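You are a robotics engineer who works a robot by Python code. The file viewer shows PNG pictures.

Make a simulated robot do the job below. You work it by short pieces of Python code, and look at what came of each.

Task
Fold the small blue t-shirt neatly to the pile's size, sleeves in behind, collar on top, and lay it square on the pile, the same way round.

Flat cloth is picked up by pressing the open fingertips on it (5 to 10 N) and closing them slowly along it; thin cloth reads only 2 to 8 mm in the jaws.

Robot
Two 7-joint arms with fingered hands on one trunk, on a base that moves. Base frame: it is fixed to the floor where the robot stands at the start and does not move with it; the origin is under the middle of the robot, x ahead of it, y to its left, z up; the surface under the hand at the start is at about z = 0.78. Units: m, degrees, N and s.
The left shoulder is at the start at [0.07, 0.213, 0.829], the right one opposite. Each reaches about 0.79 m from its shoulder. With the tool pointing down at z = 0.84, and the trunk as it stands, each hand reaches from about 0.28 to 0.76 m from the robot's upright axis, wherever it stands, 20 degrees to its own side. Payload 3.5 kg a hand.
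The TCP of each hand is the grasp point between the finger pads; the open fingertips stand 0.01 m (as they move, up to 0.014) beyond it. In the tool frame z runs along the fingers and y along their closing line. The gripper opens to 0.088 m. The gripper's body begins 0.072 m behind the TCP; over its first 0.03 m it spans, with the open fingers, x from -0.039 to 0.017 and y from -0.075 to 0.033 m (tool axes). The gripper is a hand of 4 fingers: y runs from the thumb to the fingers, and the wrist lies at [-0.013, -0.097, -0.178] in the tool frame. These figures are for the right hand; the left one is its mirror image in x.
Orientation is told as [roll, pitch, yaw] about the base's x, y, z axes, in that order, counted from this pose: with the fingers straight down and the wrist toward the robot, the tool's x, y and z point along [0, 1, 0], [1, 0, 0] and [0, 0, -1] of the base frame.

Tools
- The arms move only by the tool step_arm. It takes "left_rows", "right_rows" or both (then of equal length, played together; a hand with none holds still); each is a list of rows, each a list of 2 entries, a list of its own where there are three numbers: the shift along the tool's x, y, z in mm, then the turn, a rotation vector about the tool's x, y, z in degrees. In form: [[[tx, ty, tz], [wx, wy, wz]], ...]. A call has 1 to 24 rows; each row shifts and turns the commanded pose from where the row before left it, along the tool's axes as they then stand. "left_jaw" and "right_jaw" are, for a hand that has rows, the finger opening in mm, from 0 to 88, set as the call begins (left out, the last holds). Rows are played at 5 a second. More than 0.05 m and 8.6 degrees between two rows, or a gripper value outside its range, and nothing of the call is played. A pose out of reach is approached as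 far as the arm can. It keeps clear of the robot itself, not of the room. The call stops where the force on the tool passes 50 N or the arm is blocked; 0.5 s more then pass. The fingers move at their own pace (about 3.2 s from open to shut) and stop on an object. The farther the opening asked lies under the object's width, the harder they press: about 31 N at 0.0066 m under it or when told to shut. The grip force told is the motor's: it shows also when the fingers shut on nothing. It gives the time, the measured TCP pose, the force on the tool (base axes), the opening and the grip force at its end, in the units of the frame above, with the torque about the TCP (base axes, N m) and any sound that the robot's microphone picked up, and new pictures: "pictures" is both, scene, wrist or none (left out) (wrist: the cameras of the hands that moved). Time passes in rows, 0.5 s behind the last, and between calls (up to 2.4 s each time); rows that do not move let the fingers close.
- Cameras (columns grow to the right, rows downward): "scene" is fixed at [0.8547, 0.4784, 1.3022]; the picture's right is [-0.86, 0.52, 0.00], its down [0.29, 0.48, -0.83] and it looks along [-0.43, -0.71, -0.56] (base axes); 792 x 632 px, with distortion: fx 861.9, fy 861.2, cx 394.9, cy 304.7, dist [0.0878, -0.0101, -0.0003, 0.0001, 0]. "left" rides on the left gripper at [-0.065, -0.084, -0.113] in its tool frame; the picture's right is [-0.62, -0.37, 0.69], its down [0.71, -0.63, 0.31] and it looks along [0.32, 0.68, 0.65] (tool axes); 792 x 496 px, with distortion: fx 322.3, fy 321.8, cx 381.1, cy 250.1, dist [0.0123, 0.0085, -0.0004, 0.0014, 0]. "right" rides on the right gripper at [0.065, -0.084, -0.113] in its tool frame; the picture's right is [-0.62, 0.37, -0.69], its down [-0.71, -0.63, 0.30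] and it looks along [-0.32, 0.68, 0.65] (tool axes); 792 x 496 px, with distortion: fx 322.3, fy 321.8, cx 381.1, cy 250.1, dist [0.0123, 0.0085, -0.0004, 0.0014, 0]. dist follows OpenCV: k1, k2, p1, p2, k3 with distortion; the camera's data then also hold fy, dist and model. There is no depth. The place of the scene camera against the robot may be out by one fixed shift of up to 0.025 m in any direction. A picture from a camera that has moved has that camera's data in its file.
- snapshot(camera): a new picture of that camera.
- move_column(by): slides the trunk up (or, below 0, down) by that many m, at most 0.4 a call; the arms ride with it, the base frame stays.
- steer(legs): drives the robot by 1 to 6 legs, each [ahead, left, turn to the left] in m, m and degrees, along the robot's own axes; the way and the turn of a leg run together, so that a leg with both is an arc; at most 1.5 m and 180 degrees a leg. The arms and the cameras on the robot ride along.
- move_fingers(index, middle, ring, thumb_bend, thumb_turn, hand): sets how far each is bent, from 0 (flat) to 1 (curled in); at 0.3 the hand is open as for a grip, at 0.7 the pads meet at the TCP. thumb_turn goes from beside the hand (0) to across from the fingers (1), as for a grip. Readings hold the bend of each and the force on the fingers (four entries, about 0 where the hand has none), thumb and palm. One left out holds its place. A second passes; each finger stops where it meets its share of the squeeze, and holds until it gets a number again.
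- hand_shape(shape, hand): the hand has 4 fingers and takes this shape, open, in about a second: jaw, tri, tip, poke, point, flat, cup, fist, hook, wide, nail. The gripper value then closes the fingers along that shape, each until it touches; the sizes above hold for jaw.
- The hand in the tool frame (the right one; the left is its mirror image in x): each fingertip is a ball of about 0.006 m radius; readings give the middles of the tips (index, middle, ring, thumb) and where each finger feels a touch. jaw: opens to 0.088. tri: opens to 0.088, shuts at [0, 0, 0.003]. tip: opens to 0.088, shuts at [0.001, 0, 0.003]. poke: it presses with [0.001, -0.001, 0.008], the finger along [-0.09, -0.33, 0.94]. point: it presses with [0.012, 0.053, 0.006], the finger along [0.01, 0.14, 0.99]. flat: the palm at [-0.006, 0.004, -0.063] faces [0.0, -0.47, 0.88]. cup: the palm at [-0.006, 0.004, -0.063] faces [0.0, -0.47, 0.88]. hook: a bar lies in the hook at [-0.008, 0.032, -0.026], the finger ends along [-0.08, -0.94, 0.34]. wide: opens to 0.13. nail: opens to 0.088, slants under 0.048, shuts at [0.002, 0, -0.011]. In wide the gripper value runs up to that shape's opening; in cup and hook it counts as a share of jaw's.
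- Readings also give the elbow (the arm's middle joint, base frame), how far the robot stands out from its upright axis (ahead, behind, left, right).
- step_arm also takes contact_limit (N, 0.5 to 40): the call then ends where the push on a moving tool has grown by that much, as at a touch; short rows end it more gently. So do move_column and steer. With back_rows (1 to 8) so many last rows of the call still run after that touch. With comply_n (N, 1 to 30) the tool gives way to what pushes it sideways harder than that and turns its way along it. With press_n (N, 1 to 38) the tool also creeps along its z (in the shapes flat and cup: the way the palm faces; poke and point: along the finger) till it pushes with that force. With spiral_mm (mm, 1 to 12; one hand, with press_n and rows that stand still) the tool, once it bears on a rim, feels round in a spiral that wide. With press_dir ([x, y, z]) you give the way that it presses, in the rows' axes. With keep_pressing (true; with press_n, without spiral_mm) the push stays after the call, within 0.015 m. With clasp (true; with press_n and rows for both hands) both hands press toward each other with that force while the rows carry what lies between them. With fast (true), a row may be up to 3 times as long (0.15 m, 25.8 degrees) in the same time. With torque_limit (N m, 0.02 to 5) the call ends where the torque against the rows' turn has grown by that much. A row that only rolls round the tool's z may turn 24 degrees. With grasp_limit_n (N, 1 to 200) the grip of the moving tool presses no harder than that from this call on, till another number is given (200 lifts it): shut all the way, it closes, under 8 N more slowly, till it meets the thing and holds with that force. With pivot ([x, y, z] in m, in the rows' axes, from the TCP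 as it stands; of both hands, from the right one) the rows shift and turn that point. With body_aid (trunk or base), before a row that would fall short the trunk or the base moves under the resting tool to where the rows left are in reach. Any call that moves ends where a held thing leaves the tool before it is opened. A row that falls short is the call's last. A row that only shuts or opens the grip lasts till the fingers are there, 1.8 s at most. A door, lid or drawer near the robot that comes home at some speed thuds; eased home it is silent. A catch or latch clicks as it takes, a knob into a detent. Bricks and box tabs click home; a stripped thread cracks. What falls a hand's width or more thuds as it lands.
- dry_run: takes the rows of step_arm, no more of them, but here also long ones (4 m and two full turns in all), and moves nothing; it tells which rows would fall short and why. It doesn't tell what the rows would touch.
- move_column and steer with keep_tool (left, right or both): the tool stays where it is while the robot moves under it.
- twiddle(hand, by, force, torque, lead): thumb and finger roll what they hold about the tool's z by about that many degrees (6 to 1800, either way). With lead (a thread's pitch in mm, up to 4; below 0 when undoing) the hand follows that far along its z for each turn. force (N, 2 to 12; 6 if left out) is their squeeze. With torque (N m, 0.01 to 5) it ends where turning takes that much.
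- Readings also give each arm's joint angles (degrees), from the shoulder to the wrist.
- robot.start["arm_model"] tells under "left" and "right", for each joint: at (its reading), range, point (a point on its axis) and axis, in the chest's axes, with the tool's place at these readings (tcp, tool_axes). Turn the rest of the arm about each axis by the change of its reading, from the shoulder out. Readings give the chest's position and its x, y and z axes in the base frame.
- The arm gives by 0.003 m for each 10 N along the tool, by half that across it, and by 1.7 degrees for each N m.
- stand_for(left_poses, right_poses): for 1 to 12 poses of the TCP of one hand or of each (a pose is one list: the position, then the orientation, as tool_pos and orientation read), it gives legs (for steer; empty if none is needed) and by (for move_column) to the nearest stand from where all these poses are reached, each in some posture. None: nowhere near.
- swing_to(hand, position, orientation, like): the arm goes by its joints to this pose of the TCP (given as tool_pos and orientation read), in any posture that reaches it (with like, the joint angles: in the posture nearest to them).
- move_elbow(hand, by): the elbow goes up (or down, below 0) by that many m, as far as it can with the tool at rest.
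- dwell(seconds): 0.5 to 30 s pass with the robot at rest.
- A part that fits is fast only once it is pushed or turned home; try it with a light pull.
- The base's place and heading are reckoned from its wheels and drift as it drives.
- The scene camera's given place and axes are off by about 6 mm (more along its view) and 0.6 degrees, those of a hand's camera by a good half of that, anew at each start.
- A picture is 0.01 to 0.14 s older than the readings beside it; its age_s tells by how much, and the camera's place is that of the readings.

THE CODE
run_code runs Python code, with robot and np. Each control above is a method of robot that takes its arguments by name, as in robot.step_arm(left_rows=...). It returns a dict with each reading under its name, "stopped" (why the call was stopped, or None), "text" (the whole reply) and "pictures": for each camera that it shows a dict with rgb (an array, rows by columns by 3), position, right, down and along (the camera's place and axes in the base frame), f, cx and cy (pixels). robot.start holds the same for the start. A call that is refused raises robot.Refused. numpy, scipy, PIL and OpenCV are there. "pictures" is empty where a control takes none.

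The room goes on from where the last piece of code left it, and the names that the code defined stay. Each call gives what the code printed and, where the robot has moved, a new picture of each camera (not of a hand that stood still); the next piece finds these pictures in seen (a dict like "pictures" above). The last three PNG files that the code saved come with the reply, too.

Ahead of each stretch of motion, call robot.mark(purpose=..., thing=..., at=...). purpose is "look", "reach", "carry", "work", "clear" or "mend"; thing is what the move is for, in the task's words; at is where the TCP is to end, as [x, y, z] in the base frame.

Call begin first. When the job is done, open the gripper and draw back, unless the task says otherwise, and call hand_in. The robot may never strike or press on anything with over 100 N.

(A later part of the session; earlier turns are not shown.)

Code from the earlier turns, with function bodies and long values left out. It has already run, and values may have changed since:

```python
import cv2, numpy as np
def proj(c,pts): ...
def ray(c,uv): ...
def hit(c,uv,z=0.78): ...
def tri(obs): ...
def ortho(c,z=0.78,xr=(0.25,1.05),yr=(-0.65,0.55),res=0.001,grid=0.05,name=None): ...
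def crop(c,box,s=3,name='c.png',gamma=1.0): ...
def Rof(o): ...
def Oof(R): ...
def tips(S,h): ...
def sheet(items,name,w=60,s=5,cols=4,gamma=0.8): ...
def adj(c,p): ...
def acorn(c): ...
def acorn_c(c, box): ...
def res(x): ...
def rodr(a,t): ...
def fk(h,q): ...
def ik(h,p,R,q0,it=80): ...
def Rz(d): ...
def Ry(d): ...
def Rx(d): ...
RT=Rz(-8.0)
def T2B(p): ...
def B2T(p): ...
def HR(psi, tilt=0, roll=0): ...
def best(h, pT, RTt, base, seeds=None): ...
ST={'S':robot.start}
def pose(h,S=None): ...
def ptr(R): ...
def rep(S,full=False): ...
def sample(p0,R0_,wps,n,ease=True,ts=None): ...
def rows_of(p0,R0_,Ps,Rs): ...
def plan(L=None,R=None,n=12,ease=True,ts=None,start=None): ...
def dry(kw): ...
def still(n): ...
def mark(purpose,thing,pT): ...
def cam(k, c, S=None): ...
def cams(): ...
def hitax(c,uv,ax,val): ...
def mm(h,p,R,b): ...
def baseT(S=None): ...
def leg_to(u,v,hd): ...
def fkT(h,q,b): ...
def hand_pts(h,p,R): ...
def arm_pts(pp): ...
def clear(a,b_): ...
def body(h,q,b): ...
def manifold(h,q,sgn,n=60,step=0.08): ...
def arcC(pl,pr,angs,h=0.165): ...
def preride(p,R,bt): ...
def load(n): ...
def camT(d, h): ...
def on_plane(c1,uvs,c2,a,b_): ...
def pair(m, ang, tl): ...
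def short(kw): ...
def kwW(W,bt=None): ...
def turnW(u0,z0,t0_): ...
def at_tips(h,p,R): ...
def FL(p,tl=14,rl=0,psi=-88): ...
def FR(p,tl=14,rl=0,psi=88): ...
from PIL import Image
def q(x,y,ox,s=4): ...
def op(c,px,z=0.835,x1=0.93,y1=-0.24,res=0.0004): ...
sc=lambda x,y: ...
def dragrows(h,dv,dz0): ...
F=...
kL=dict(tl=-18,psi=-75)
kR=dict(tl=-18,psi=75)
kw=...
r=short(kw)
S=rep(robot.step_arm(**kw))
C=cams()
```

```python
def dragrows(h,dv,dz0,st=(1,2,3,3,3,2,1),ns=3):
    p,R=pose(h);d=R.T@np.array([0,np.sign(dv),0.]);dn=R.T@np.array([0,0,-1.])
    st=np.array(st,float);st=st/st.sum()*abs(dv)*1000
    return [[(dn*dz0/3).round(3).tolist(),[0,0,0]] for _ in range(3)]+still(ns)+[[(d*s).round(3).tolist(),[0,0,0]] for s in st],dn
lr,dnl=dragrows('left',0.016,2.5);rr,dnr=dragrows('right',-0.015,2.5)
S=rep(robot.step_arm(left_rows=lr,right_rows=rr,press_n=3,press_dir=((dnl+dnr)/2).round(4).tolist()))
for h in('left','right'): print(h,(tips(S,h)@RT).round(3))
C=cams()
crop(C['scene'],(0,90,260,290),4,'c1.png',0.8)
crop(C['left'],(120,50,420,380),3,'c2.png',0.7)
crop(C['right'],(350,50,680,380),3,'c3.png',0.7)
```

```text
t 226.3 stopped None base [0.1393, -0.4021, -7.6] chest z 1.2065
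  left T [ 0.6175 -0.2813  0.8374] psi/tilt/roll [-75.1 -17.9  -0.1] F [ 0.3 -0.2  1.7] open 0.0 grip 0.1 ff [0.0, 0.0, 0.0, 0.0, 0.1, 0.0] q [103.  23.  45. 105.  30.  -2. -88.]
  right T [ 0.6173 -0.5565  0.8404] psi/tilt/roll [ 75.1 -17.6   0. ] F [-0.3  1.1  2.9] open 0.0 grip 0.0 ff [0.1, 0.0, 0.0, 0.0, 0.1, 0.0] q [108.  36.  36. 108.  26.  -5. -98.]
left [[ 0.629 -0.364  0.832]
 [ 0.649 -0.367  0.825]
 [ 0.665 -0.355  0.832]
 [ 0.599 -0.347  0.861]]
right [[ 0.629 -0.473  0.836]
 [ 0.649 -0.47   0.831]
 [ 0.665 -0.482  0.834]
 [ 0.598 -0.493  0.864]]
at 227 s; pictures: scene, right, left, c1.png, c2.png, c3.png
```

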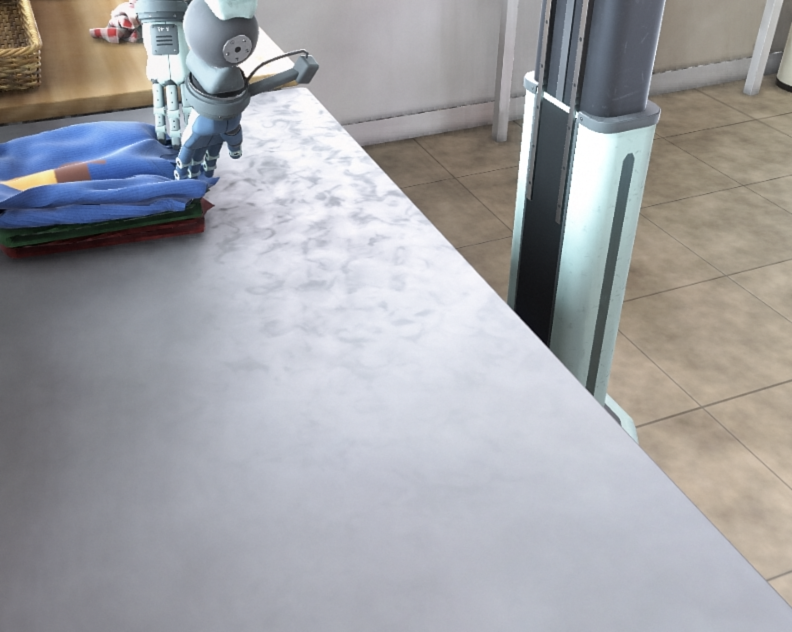

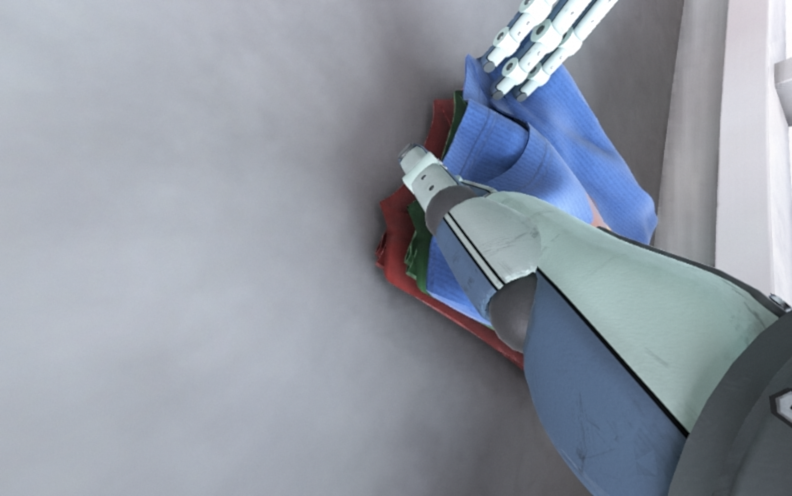

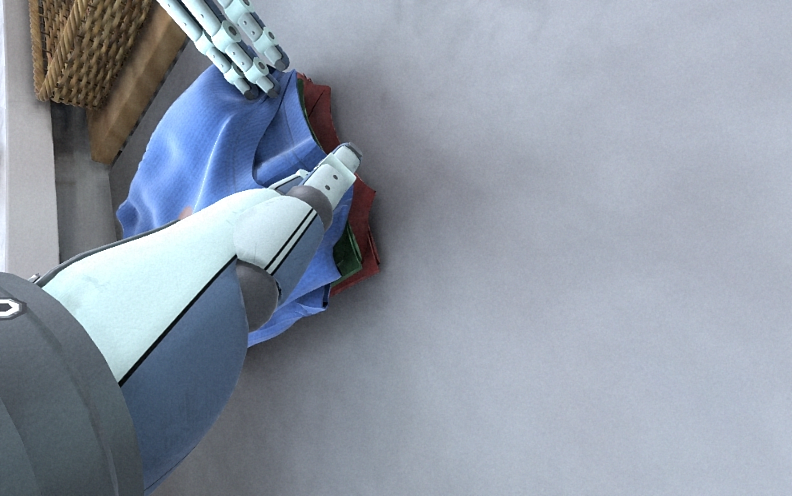

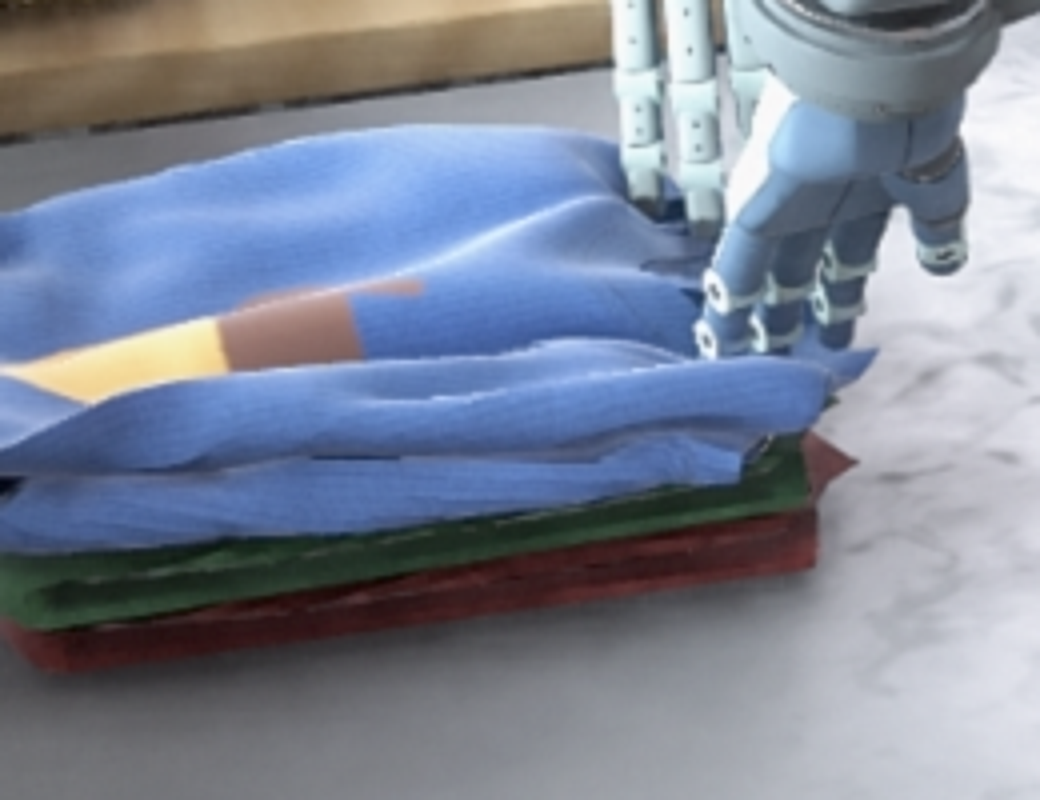

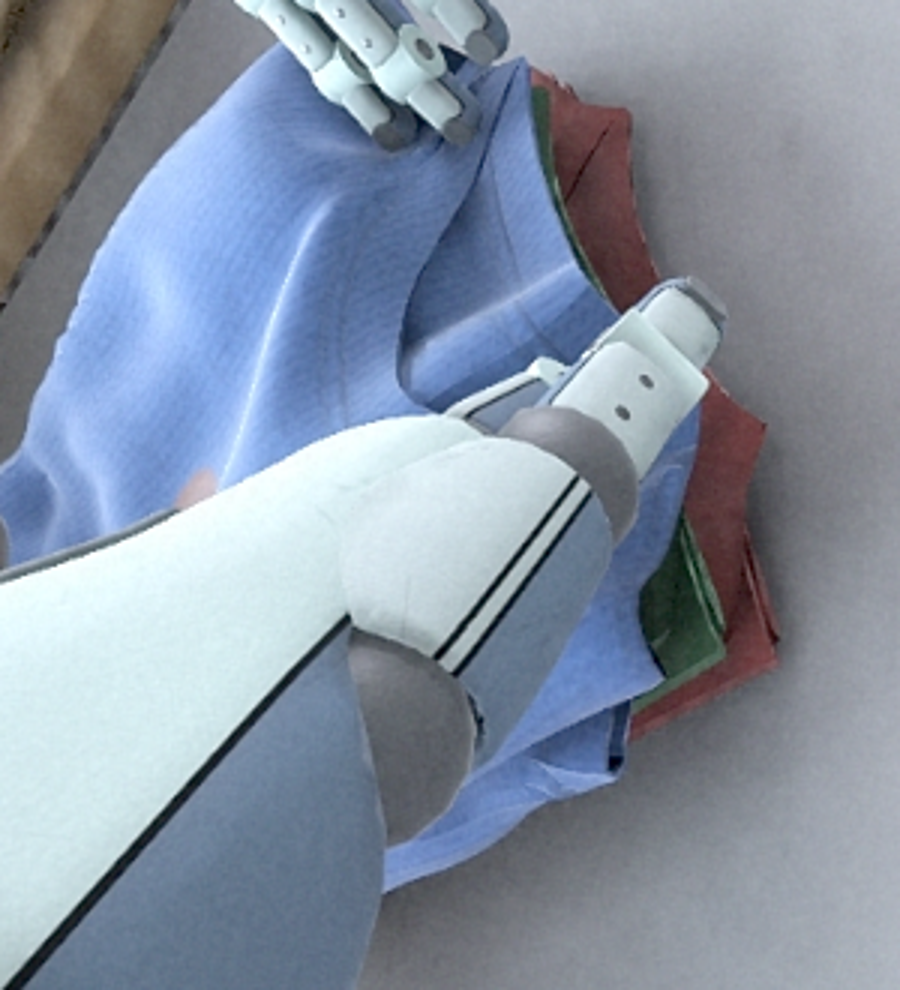

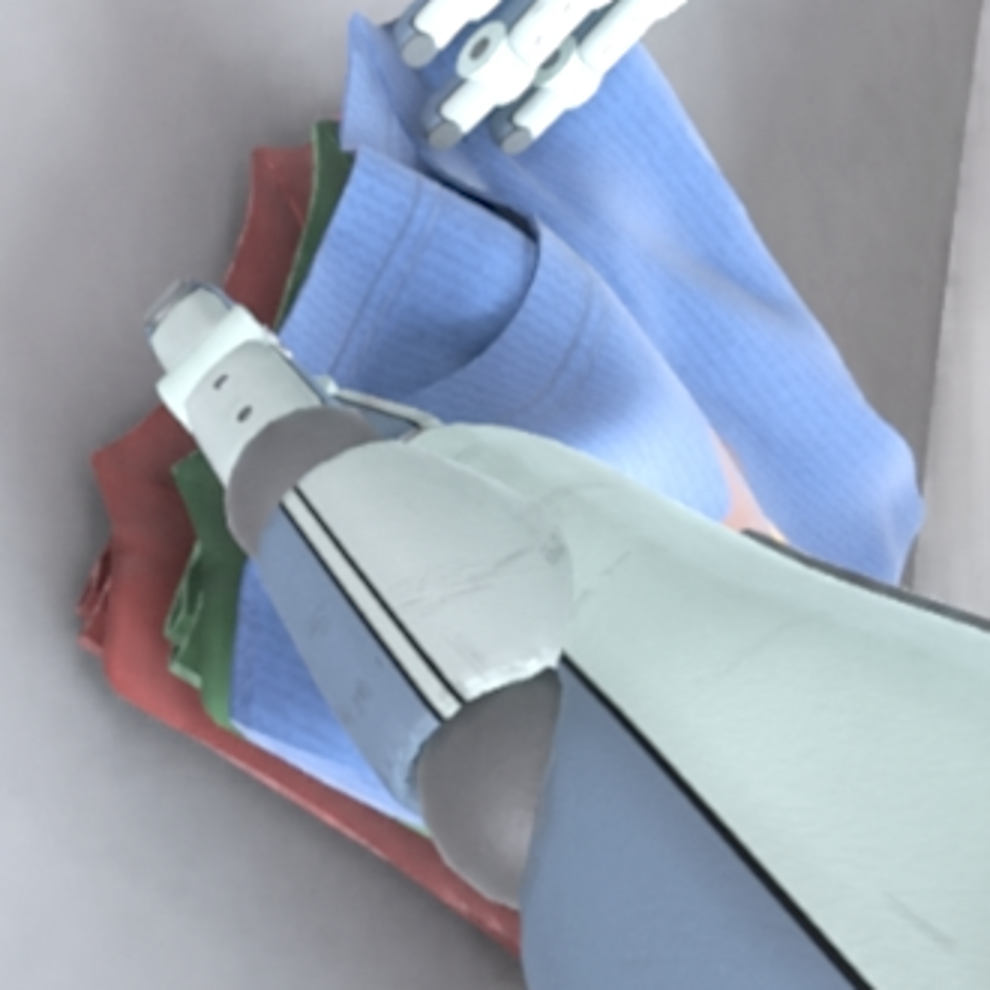

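```python
pL=np.array([0.645,-0.255,0.975]);pR=np.array([0.645,-0.59,0.975])
mark('clear','small blue t-shirt',pL)
kw=plan(L=[FL((0.648,-0.363,0.85),**kL),FL((0.648,-0.358,0.89),**kL),(pL,HR(-40,0,0))],R=[FR((0.648,-0.474,0.853),**kR),FR((0.648,-0.480,0.893),**kR),(pR,HR(40,0,0))],n=14)
r=short(kw);print(r);assert r=='OK'
S=rep(robot.step_arm(**kw))
C=cams()
crop(C['scene'],(0,90,260,290),4,'c1.png',0.8)
ortho(C['left'],0.835,(0.57,0.93),(-0.60,-0.24),0.0004,0.02,'c2.png');
ortho(C['right'],0.835,(0.57,0.93),(-0.60,-0.24),0.0004,0.02,'c3.png');
```

```text
OK
t 230.8 stopped None base [0.1393, -0.4021, -7.6] chest z 1.2047
  left T [ 0.6449 -0.2557  0.9738] psi/tilt/roll [-40.1  -0.3   0.2] F [-0.2  0.2  0. ] open 0.0 grip 0.1 ff [0.0, 0.0, 0.0, 0.0, 0.1, 0.0] q [122.  45.  49. 125.  33.  12. -57.]
  right T [ 0.6452 -0.5892  0.9744] psi/tilt/roll [40.1 -0.7 -0.3] F [ 0.   0.  -0.2] open 0.0 grip 0.0 ff [0.1, 0.0, 0.0, 0.1, 0.0, 0.0] q [132.  60.  37. 124.  32.   4. -72.]
at 231 s; pictures: scene, right, left, c1.png, c2.png, c3.png
```

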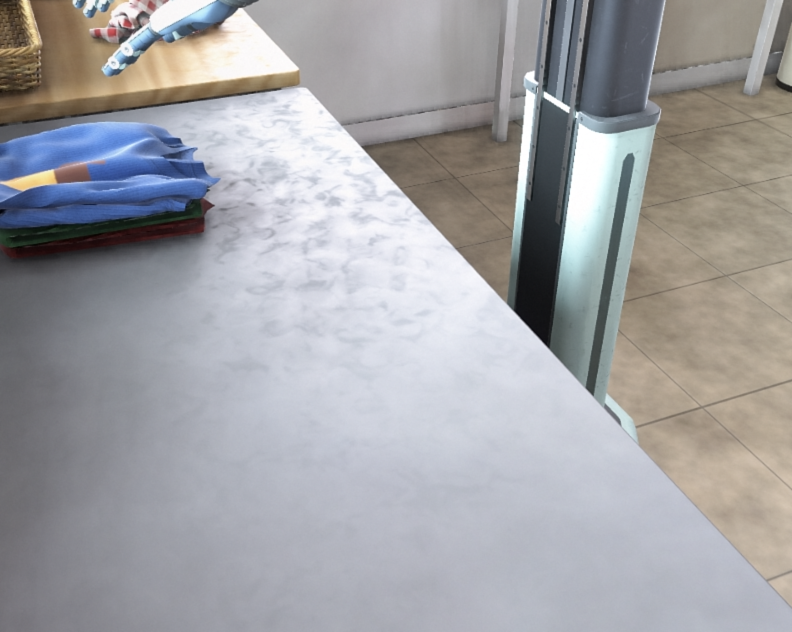

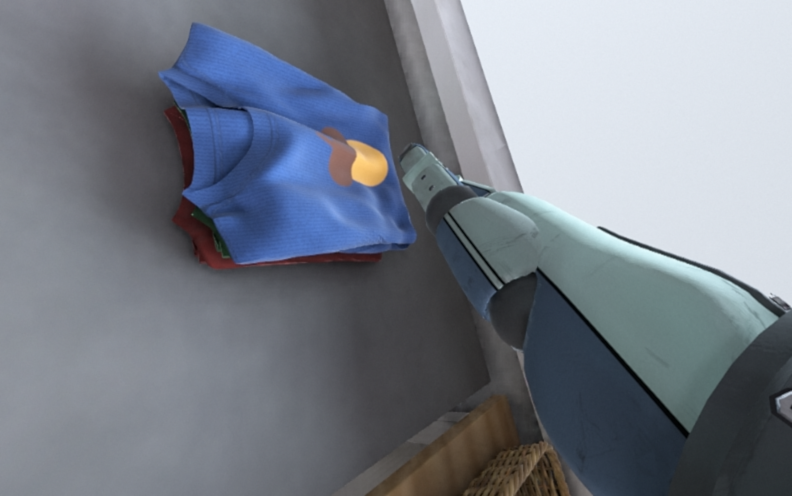

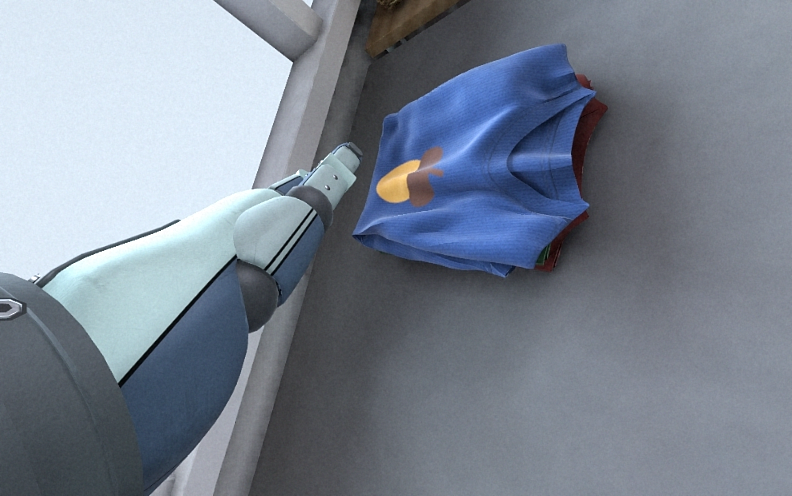

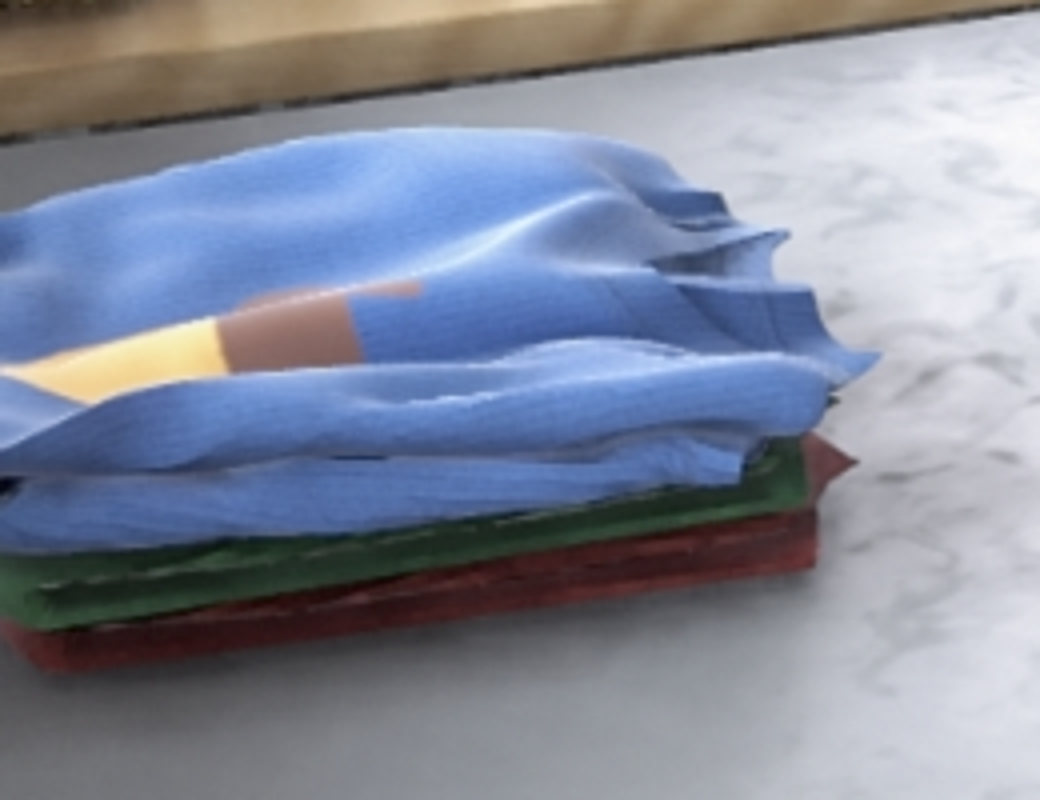

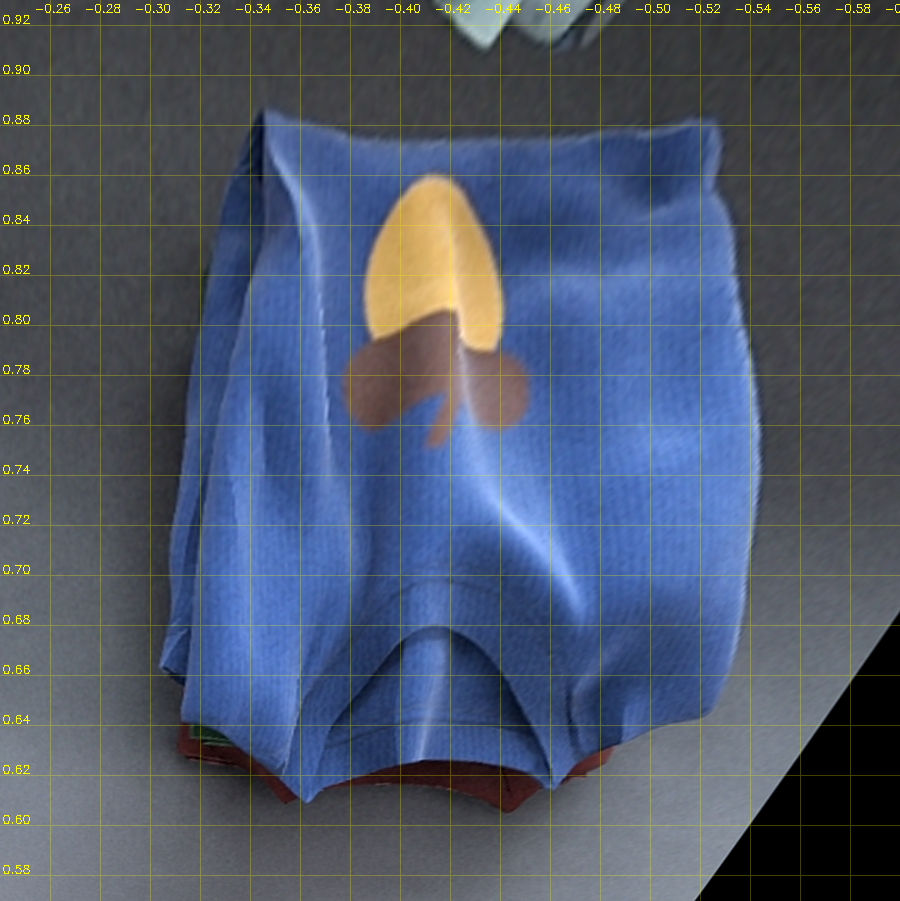

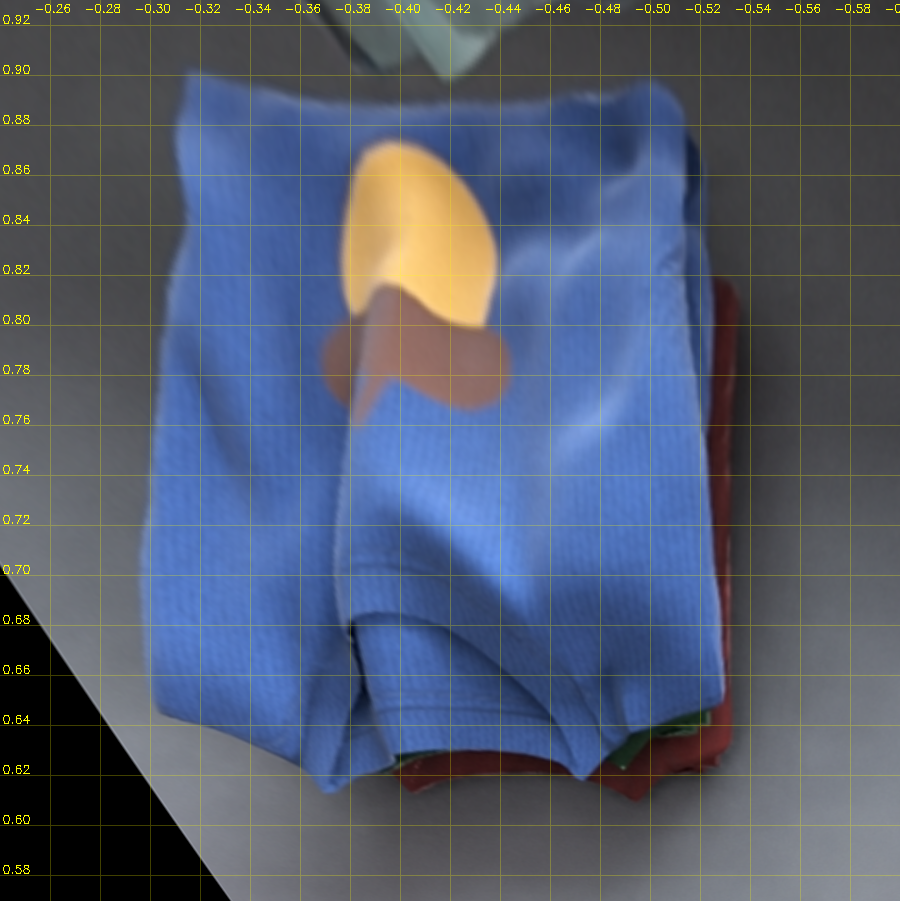

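```python
F={'collar L':((307,802),(330,792),(881,355)),'collar R':((553,789),(581,779),(790,231)),
 'shoulder L':((182,720),(160,711),None),'shoulder R':((713,712),(722,703),None),
 'front neck':((430,626),(358,614),None),'back neck':((418,760),(395,755),(811,289)),
 'far L':((265,110),(189,71),None),'far R':((710,118),(655,82),None),'acorn ridge':((457,310),(388,283),None),
 'acorn tip':((435,176),(388,141),None),'hem L':((160,667),None,(739,483)),'red tip L':((285,803),(413,791),(858,462)),'red tip R':((510,812),(636,799),None)}
Pn={}
for k,(a,b,s) in F.items():
    obs=[]
    if a: obs.append((C['left'],op(C['left'],a)))
    if b: obs.append((C['right'],op(C['right'],b)))
    if s: obs.append((C['scene'],sc(*s)))
    P,e=tri(obs);Pn[k]=P;print(k,P.round(3),np.round(e,4))
a=robot.start['pictures']['scene']['rgb'];b=C['scene']['rgb']
Image.fromarray(np.concatenate([a[:300,:420],b[:300,:420]],0)).resize((840,1200),Image.BICUBIC).save('c1.png')
crop(C['left'],(340,30,630,290),4,'c2.png',0.7)
crop(C['right'],(140,10,430,290),4,'c3.png',0.7)
```

```text
collar L [ 0.614 -0.365  0.825] [0.0024 0.0026 0.0019]
collar R [ 0.619 -0.468  0.824] [0.0023 0.0025 0.002 ]
shoulder L [ 0.641 -0.311  0.841] [0.0017 0.0017]
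shoulder R [ 0.648 -0.528  0.833] [0.0017 0.0017]
front neck [ 0.671 -0.4    0.854] [0.0021 0.0021]
back neck [ 0.626 -0.402  0.836] [0.0042 0.0029 0.0042]
far L [ 0.867 -0.34   0.854] [0.0042 0.0042]
far R [ 0.866 -0.509  0.852] [0.004 0.004]
acorn ridge [ 0.791 -0.412  0.854] [0.0035 0.0035]
acorn tip [ 0.85  -0.408  0.848] [0.0041 0.0041]
hem L [ 0.669 -0.307  0.82 ] [0.0013 0.0013]
red tip L [ 0.624 -0.372  0.788] [0.0025 0.0031 0.002 ]
red tip R [ 0.619 -0.478  0.792] [0.0026 0.0026]
at 231 s; pictures: c1.png, c2.png, c3.png
```

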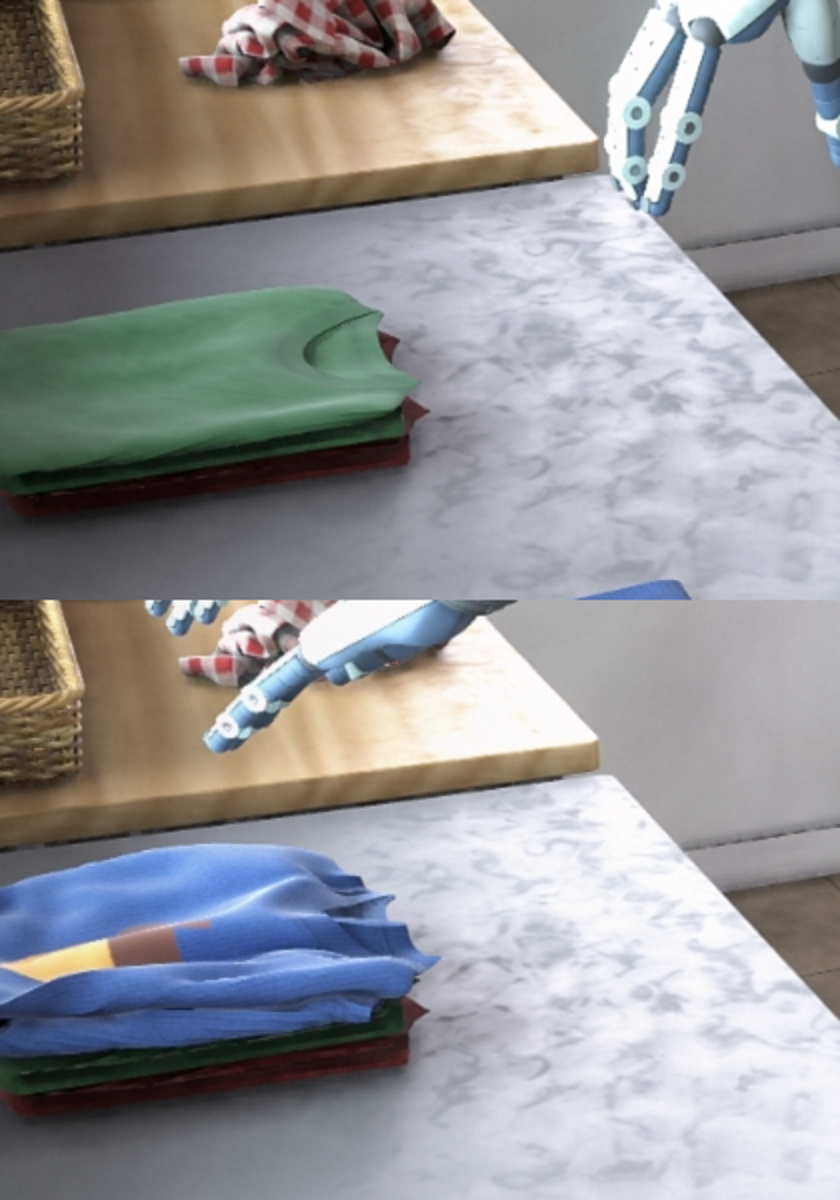

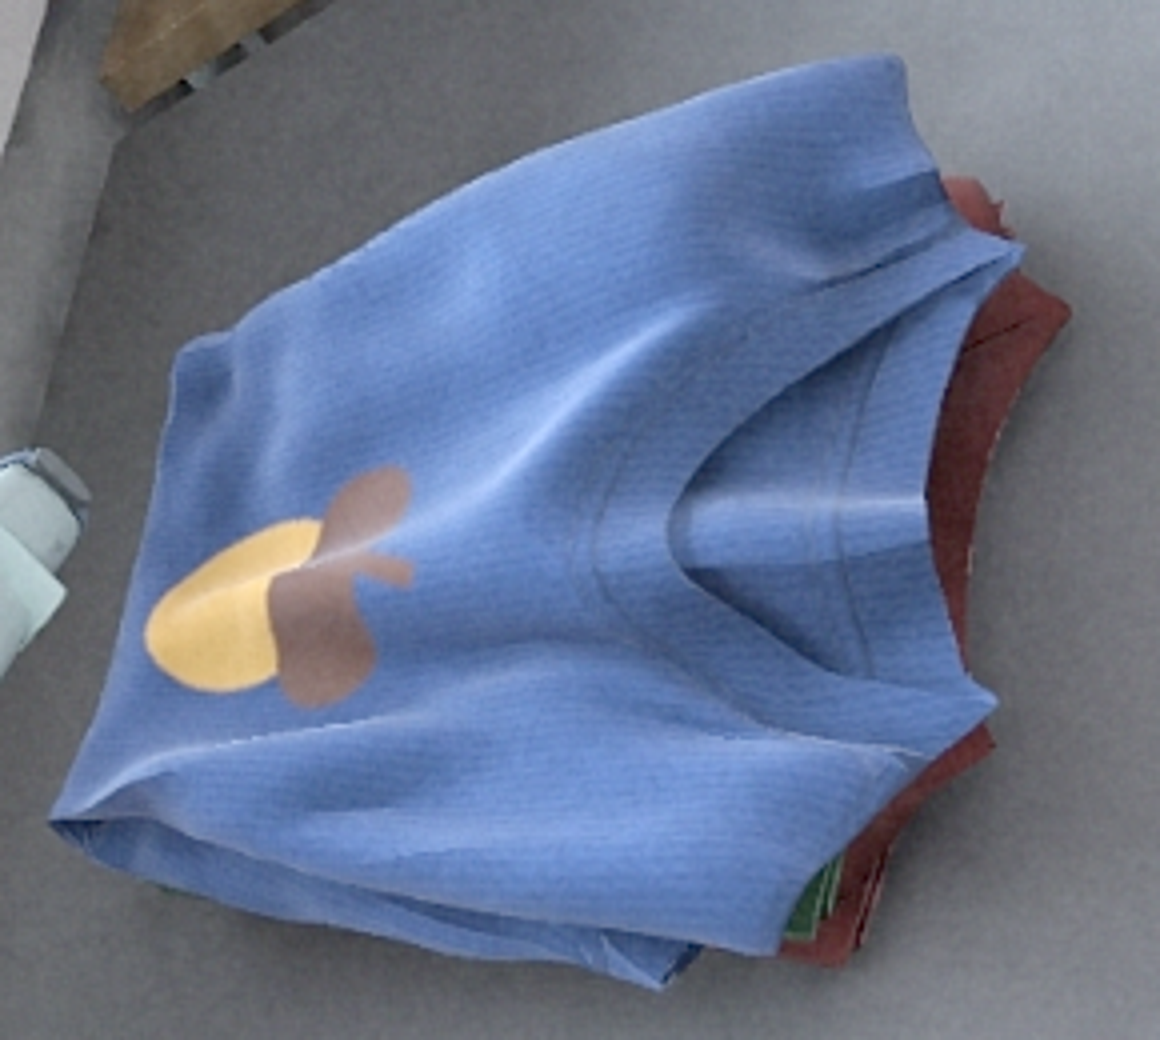

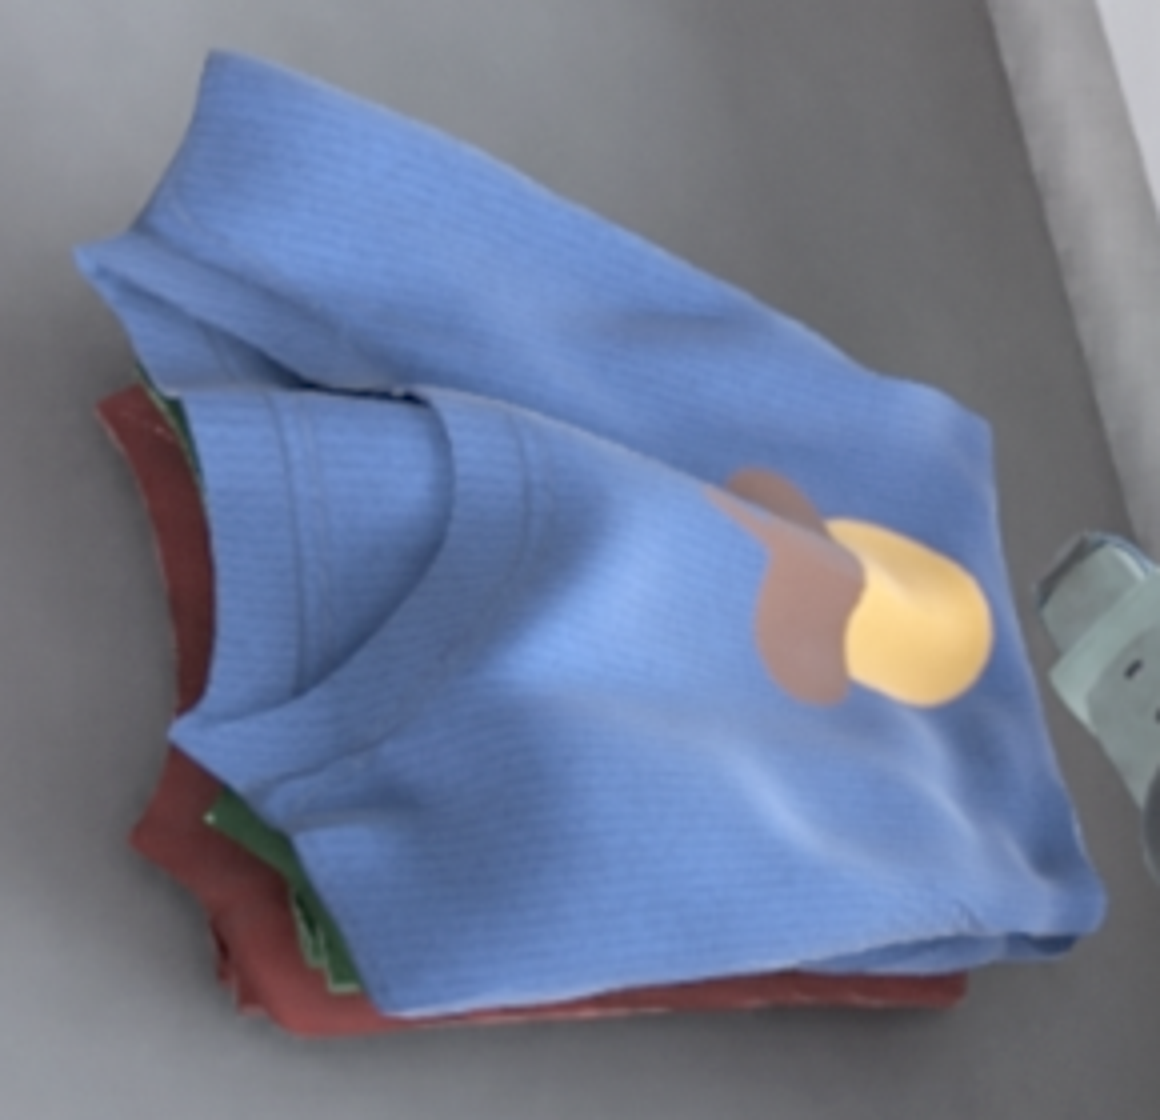

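```python
pL=np.array([0.56,-0.215,0.99]);pR=np.array([0.56,-0.585,0.99])
mark('clear','small blue t-shirt',pL)
kw=plan(L=[(pL,HR(-30,8,0))],R=[(pR,HR(30,8,0))],n=8)
r=short(kw);print(r);assert r=='OK'
robot.hand_shape(shape='jaw',hand='left');S=robot.hand_shape(shape='jaw',hand='right');ST['S']=S
kw=plan(L=[(pL,HR(-30,8,0))],R=[(pR,HR(30,8,0))],n=8)
S=rep(robot.step_arm(**kw,left_jaw=88,right_jaw=88))
C=cams()
crop(C['scene'],(0,90,260,290),4,'c1.png',0.8)
```

```text
left : row 6, 7, 8 (row 6: joint 4 at its end (1 is at the shoulder); short by 0.011 m and 1.0 degrees; the la | right : row 6, 7, 8 (row 6: joint 4 at its end (1 is at the shoulder); short by 0.006 m and 1.0 degrees; the l
Traceback (most recent call last):
  File "code107", line 4, in <module>
    r=short(kw);print(r);assert r=='OK'
                                ^^^^^^^
AssertionError
at 231 s; pictures: scene
```

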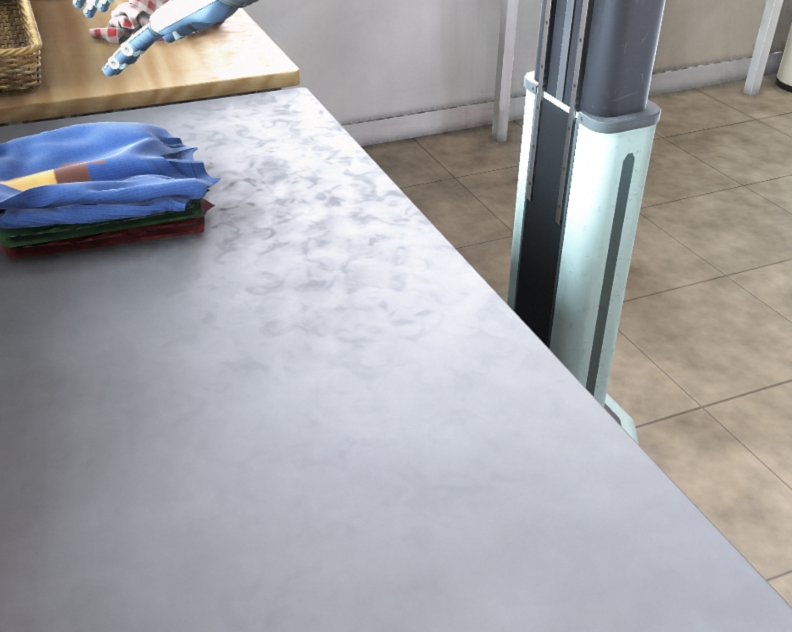

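```python
pL=np.array([0.595,-0.21,0.985]);pR=np.array([0.595,-0.60,0.985])
kw=plan(L=[(pL,HR(-36,0,0))],R=[(pR,HR(36,0,0))],n=6)
r=short(kw);print(r);assert r=='OK'
mark('clear','small blue t-shirt',pL)
robot.hand_shape(shape='jaw',hand='left');S=robot.hand_shape(shape='jaw',hand='right');ST['S']=S
kw=plan(L=[(pL,HR(-36,0,0))],R=[(pR,HR(36,0,0))],n=6)
S=rep(robot.step_arm(**kw,left_jaw=88,right_jaw=88))
C=cams()
crop(C['scene'],(0,90,260,290),4,'c1.png',0.8)
```

```text
OK
t 234.4 stopped None base [0.1393, -0.4021, -7.6] chest z 1.2047
  left T [ 0.5957 -0.2097  0.9848] psi/tilt/roll [-36.1   0.2   0.1] F [0.1 0.2 0.3] open 0.0858 grip 0.2 ff [0.0, 0.1, 0.1, 0.0, 0.0, 0.1] q [130.  58.  45. 138.  39.  15. -57.]
  right T [ 0.5952 -0.5992  0.9842] psi/tilt/roll [35.9  0.3  0. ] F [-0.1 -0.1  0.2] open 0.0844 grip 0.1 ff [0.0, 0.1, 0.0, 0.0, 0.1, 0.0] q [141.  71.  34. 137.  40.   9. -68.]
at 234 s; pictures: scene, right, left, c1.png
```

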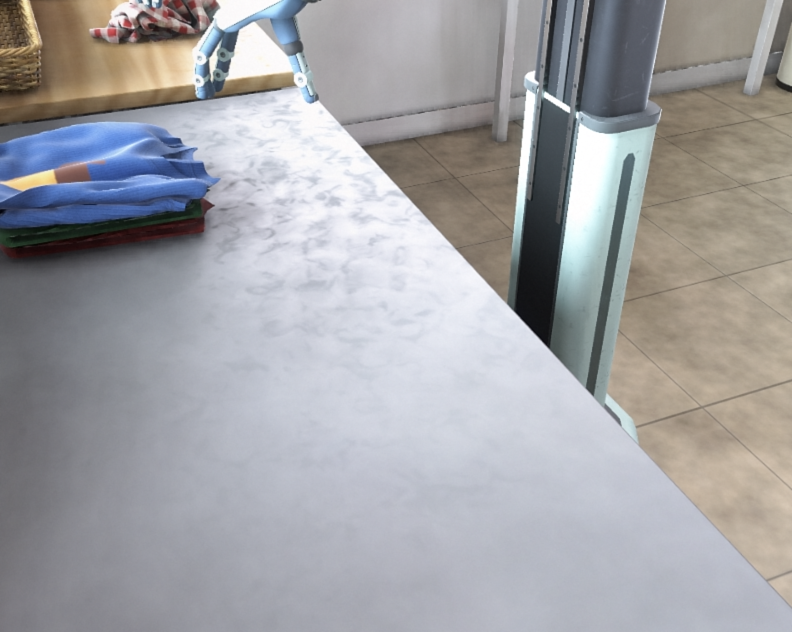

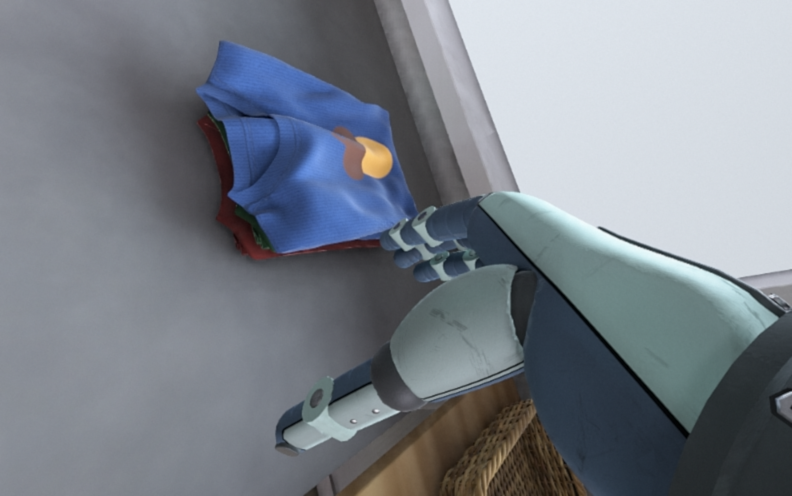

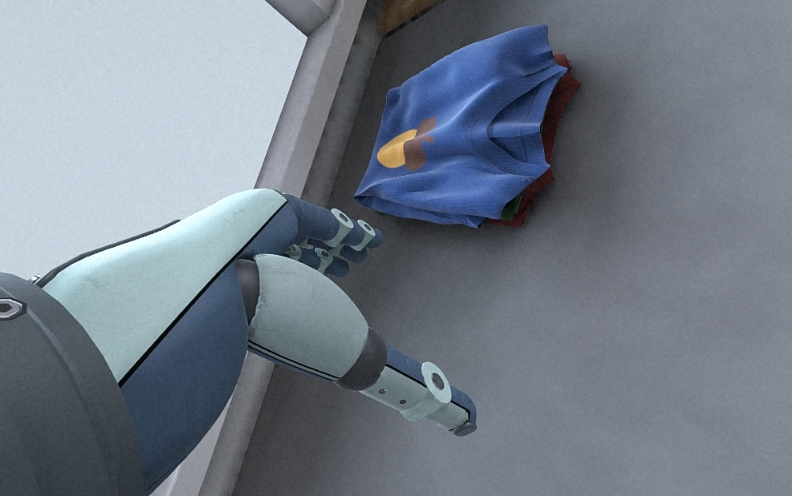

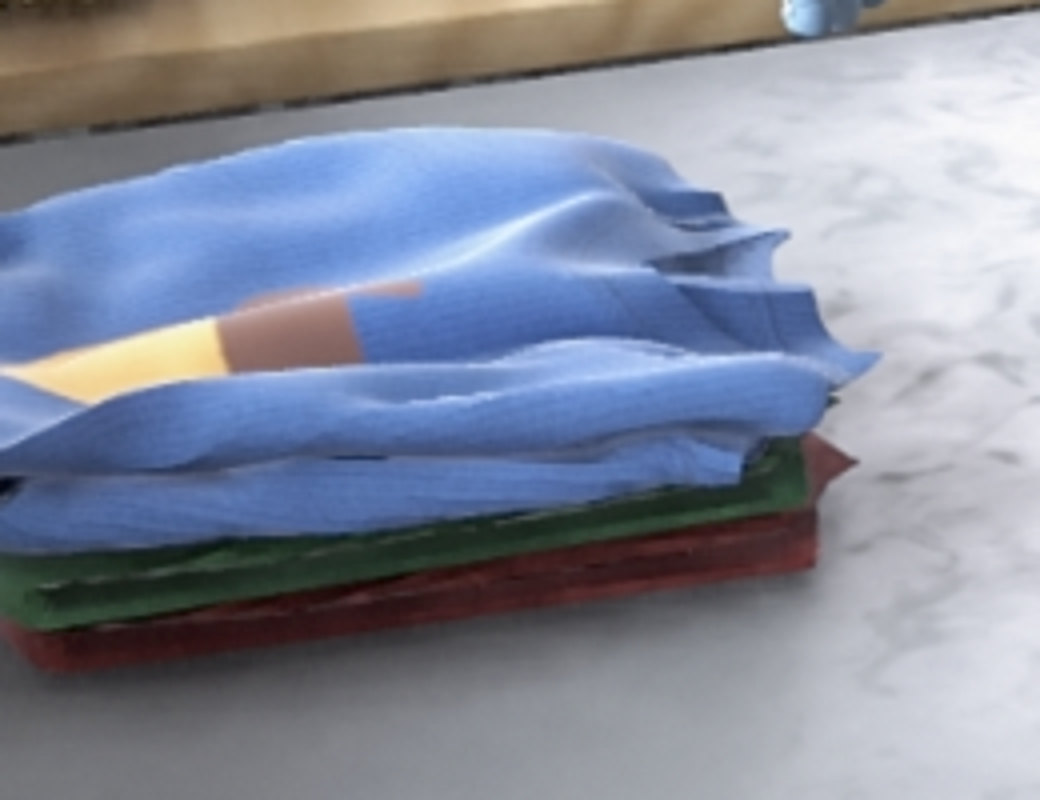

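Request:
hand_in()

```text
Handed in.
```

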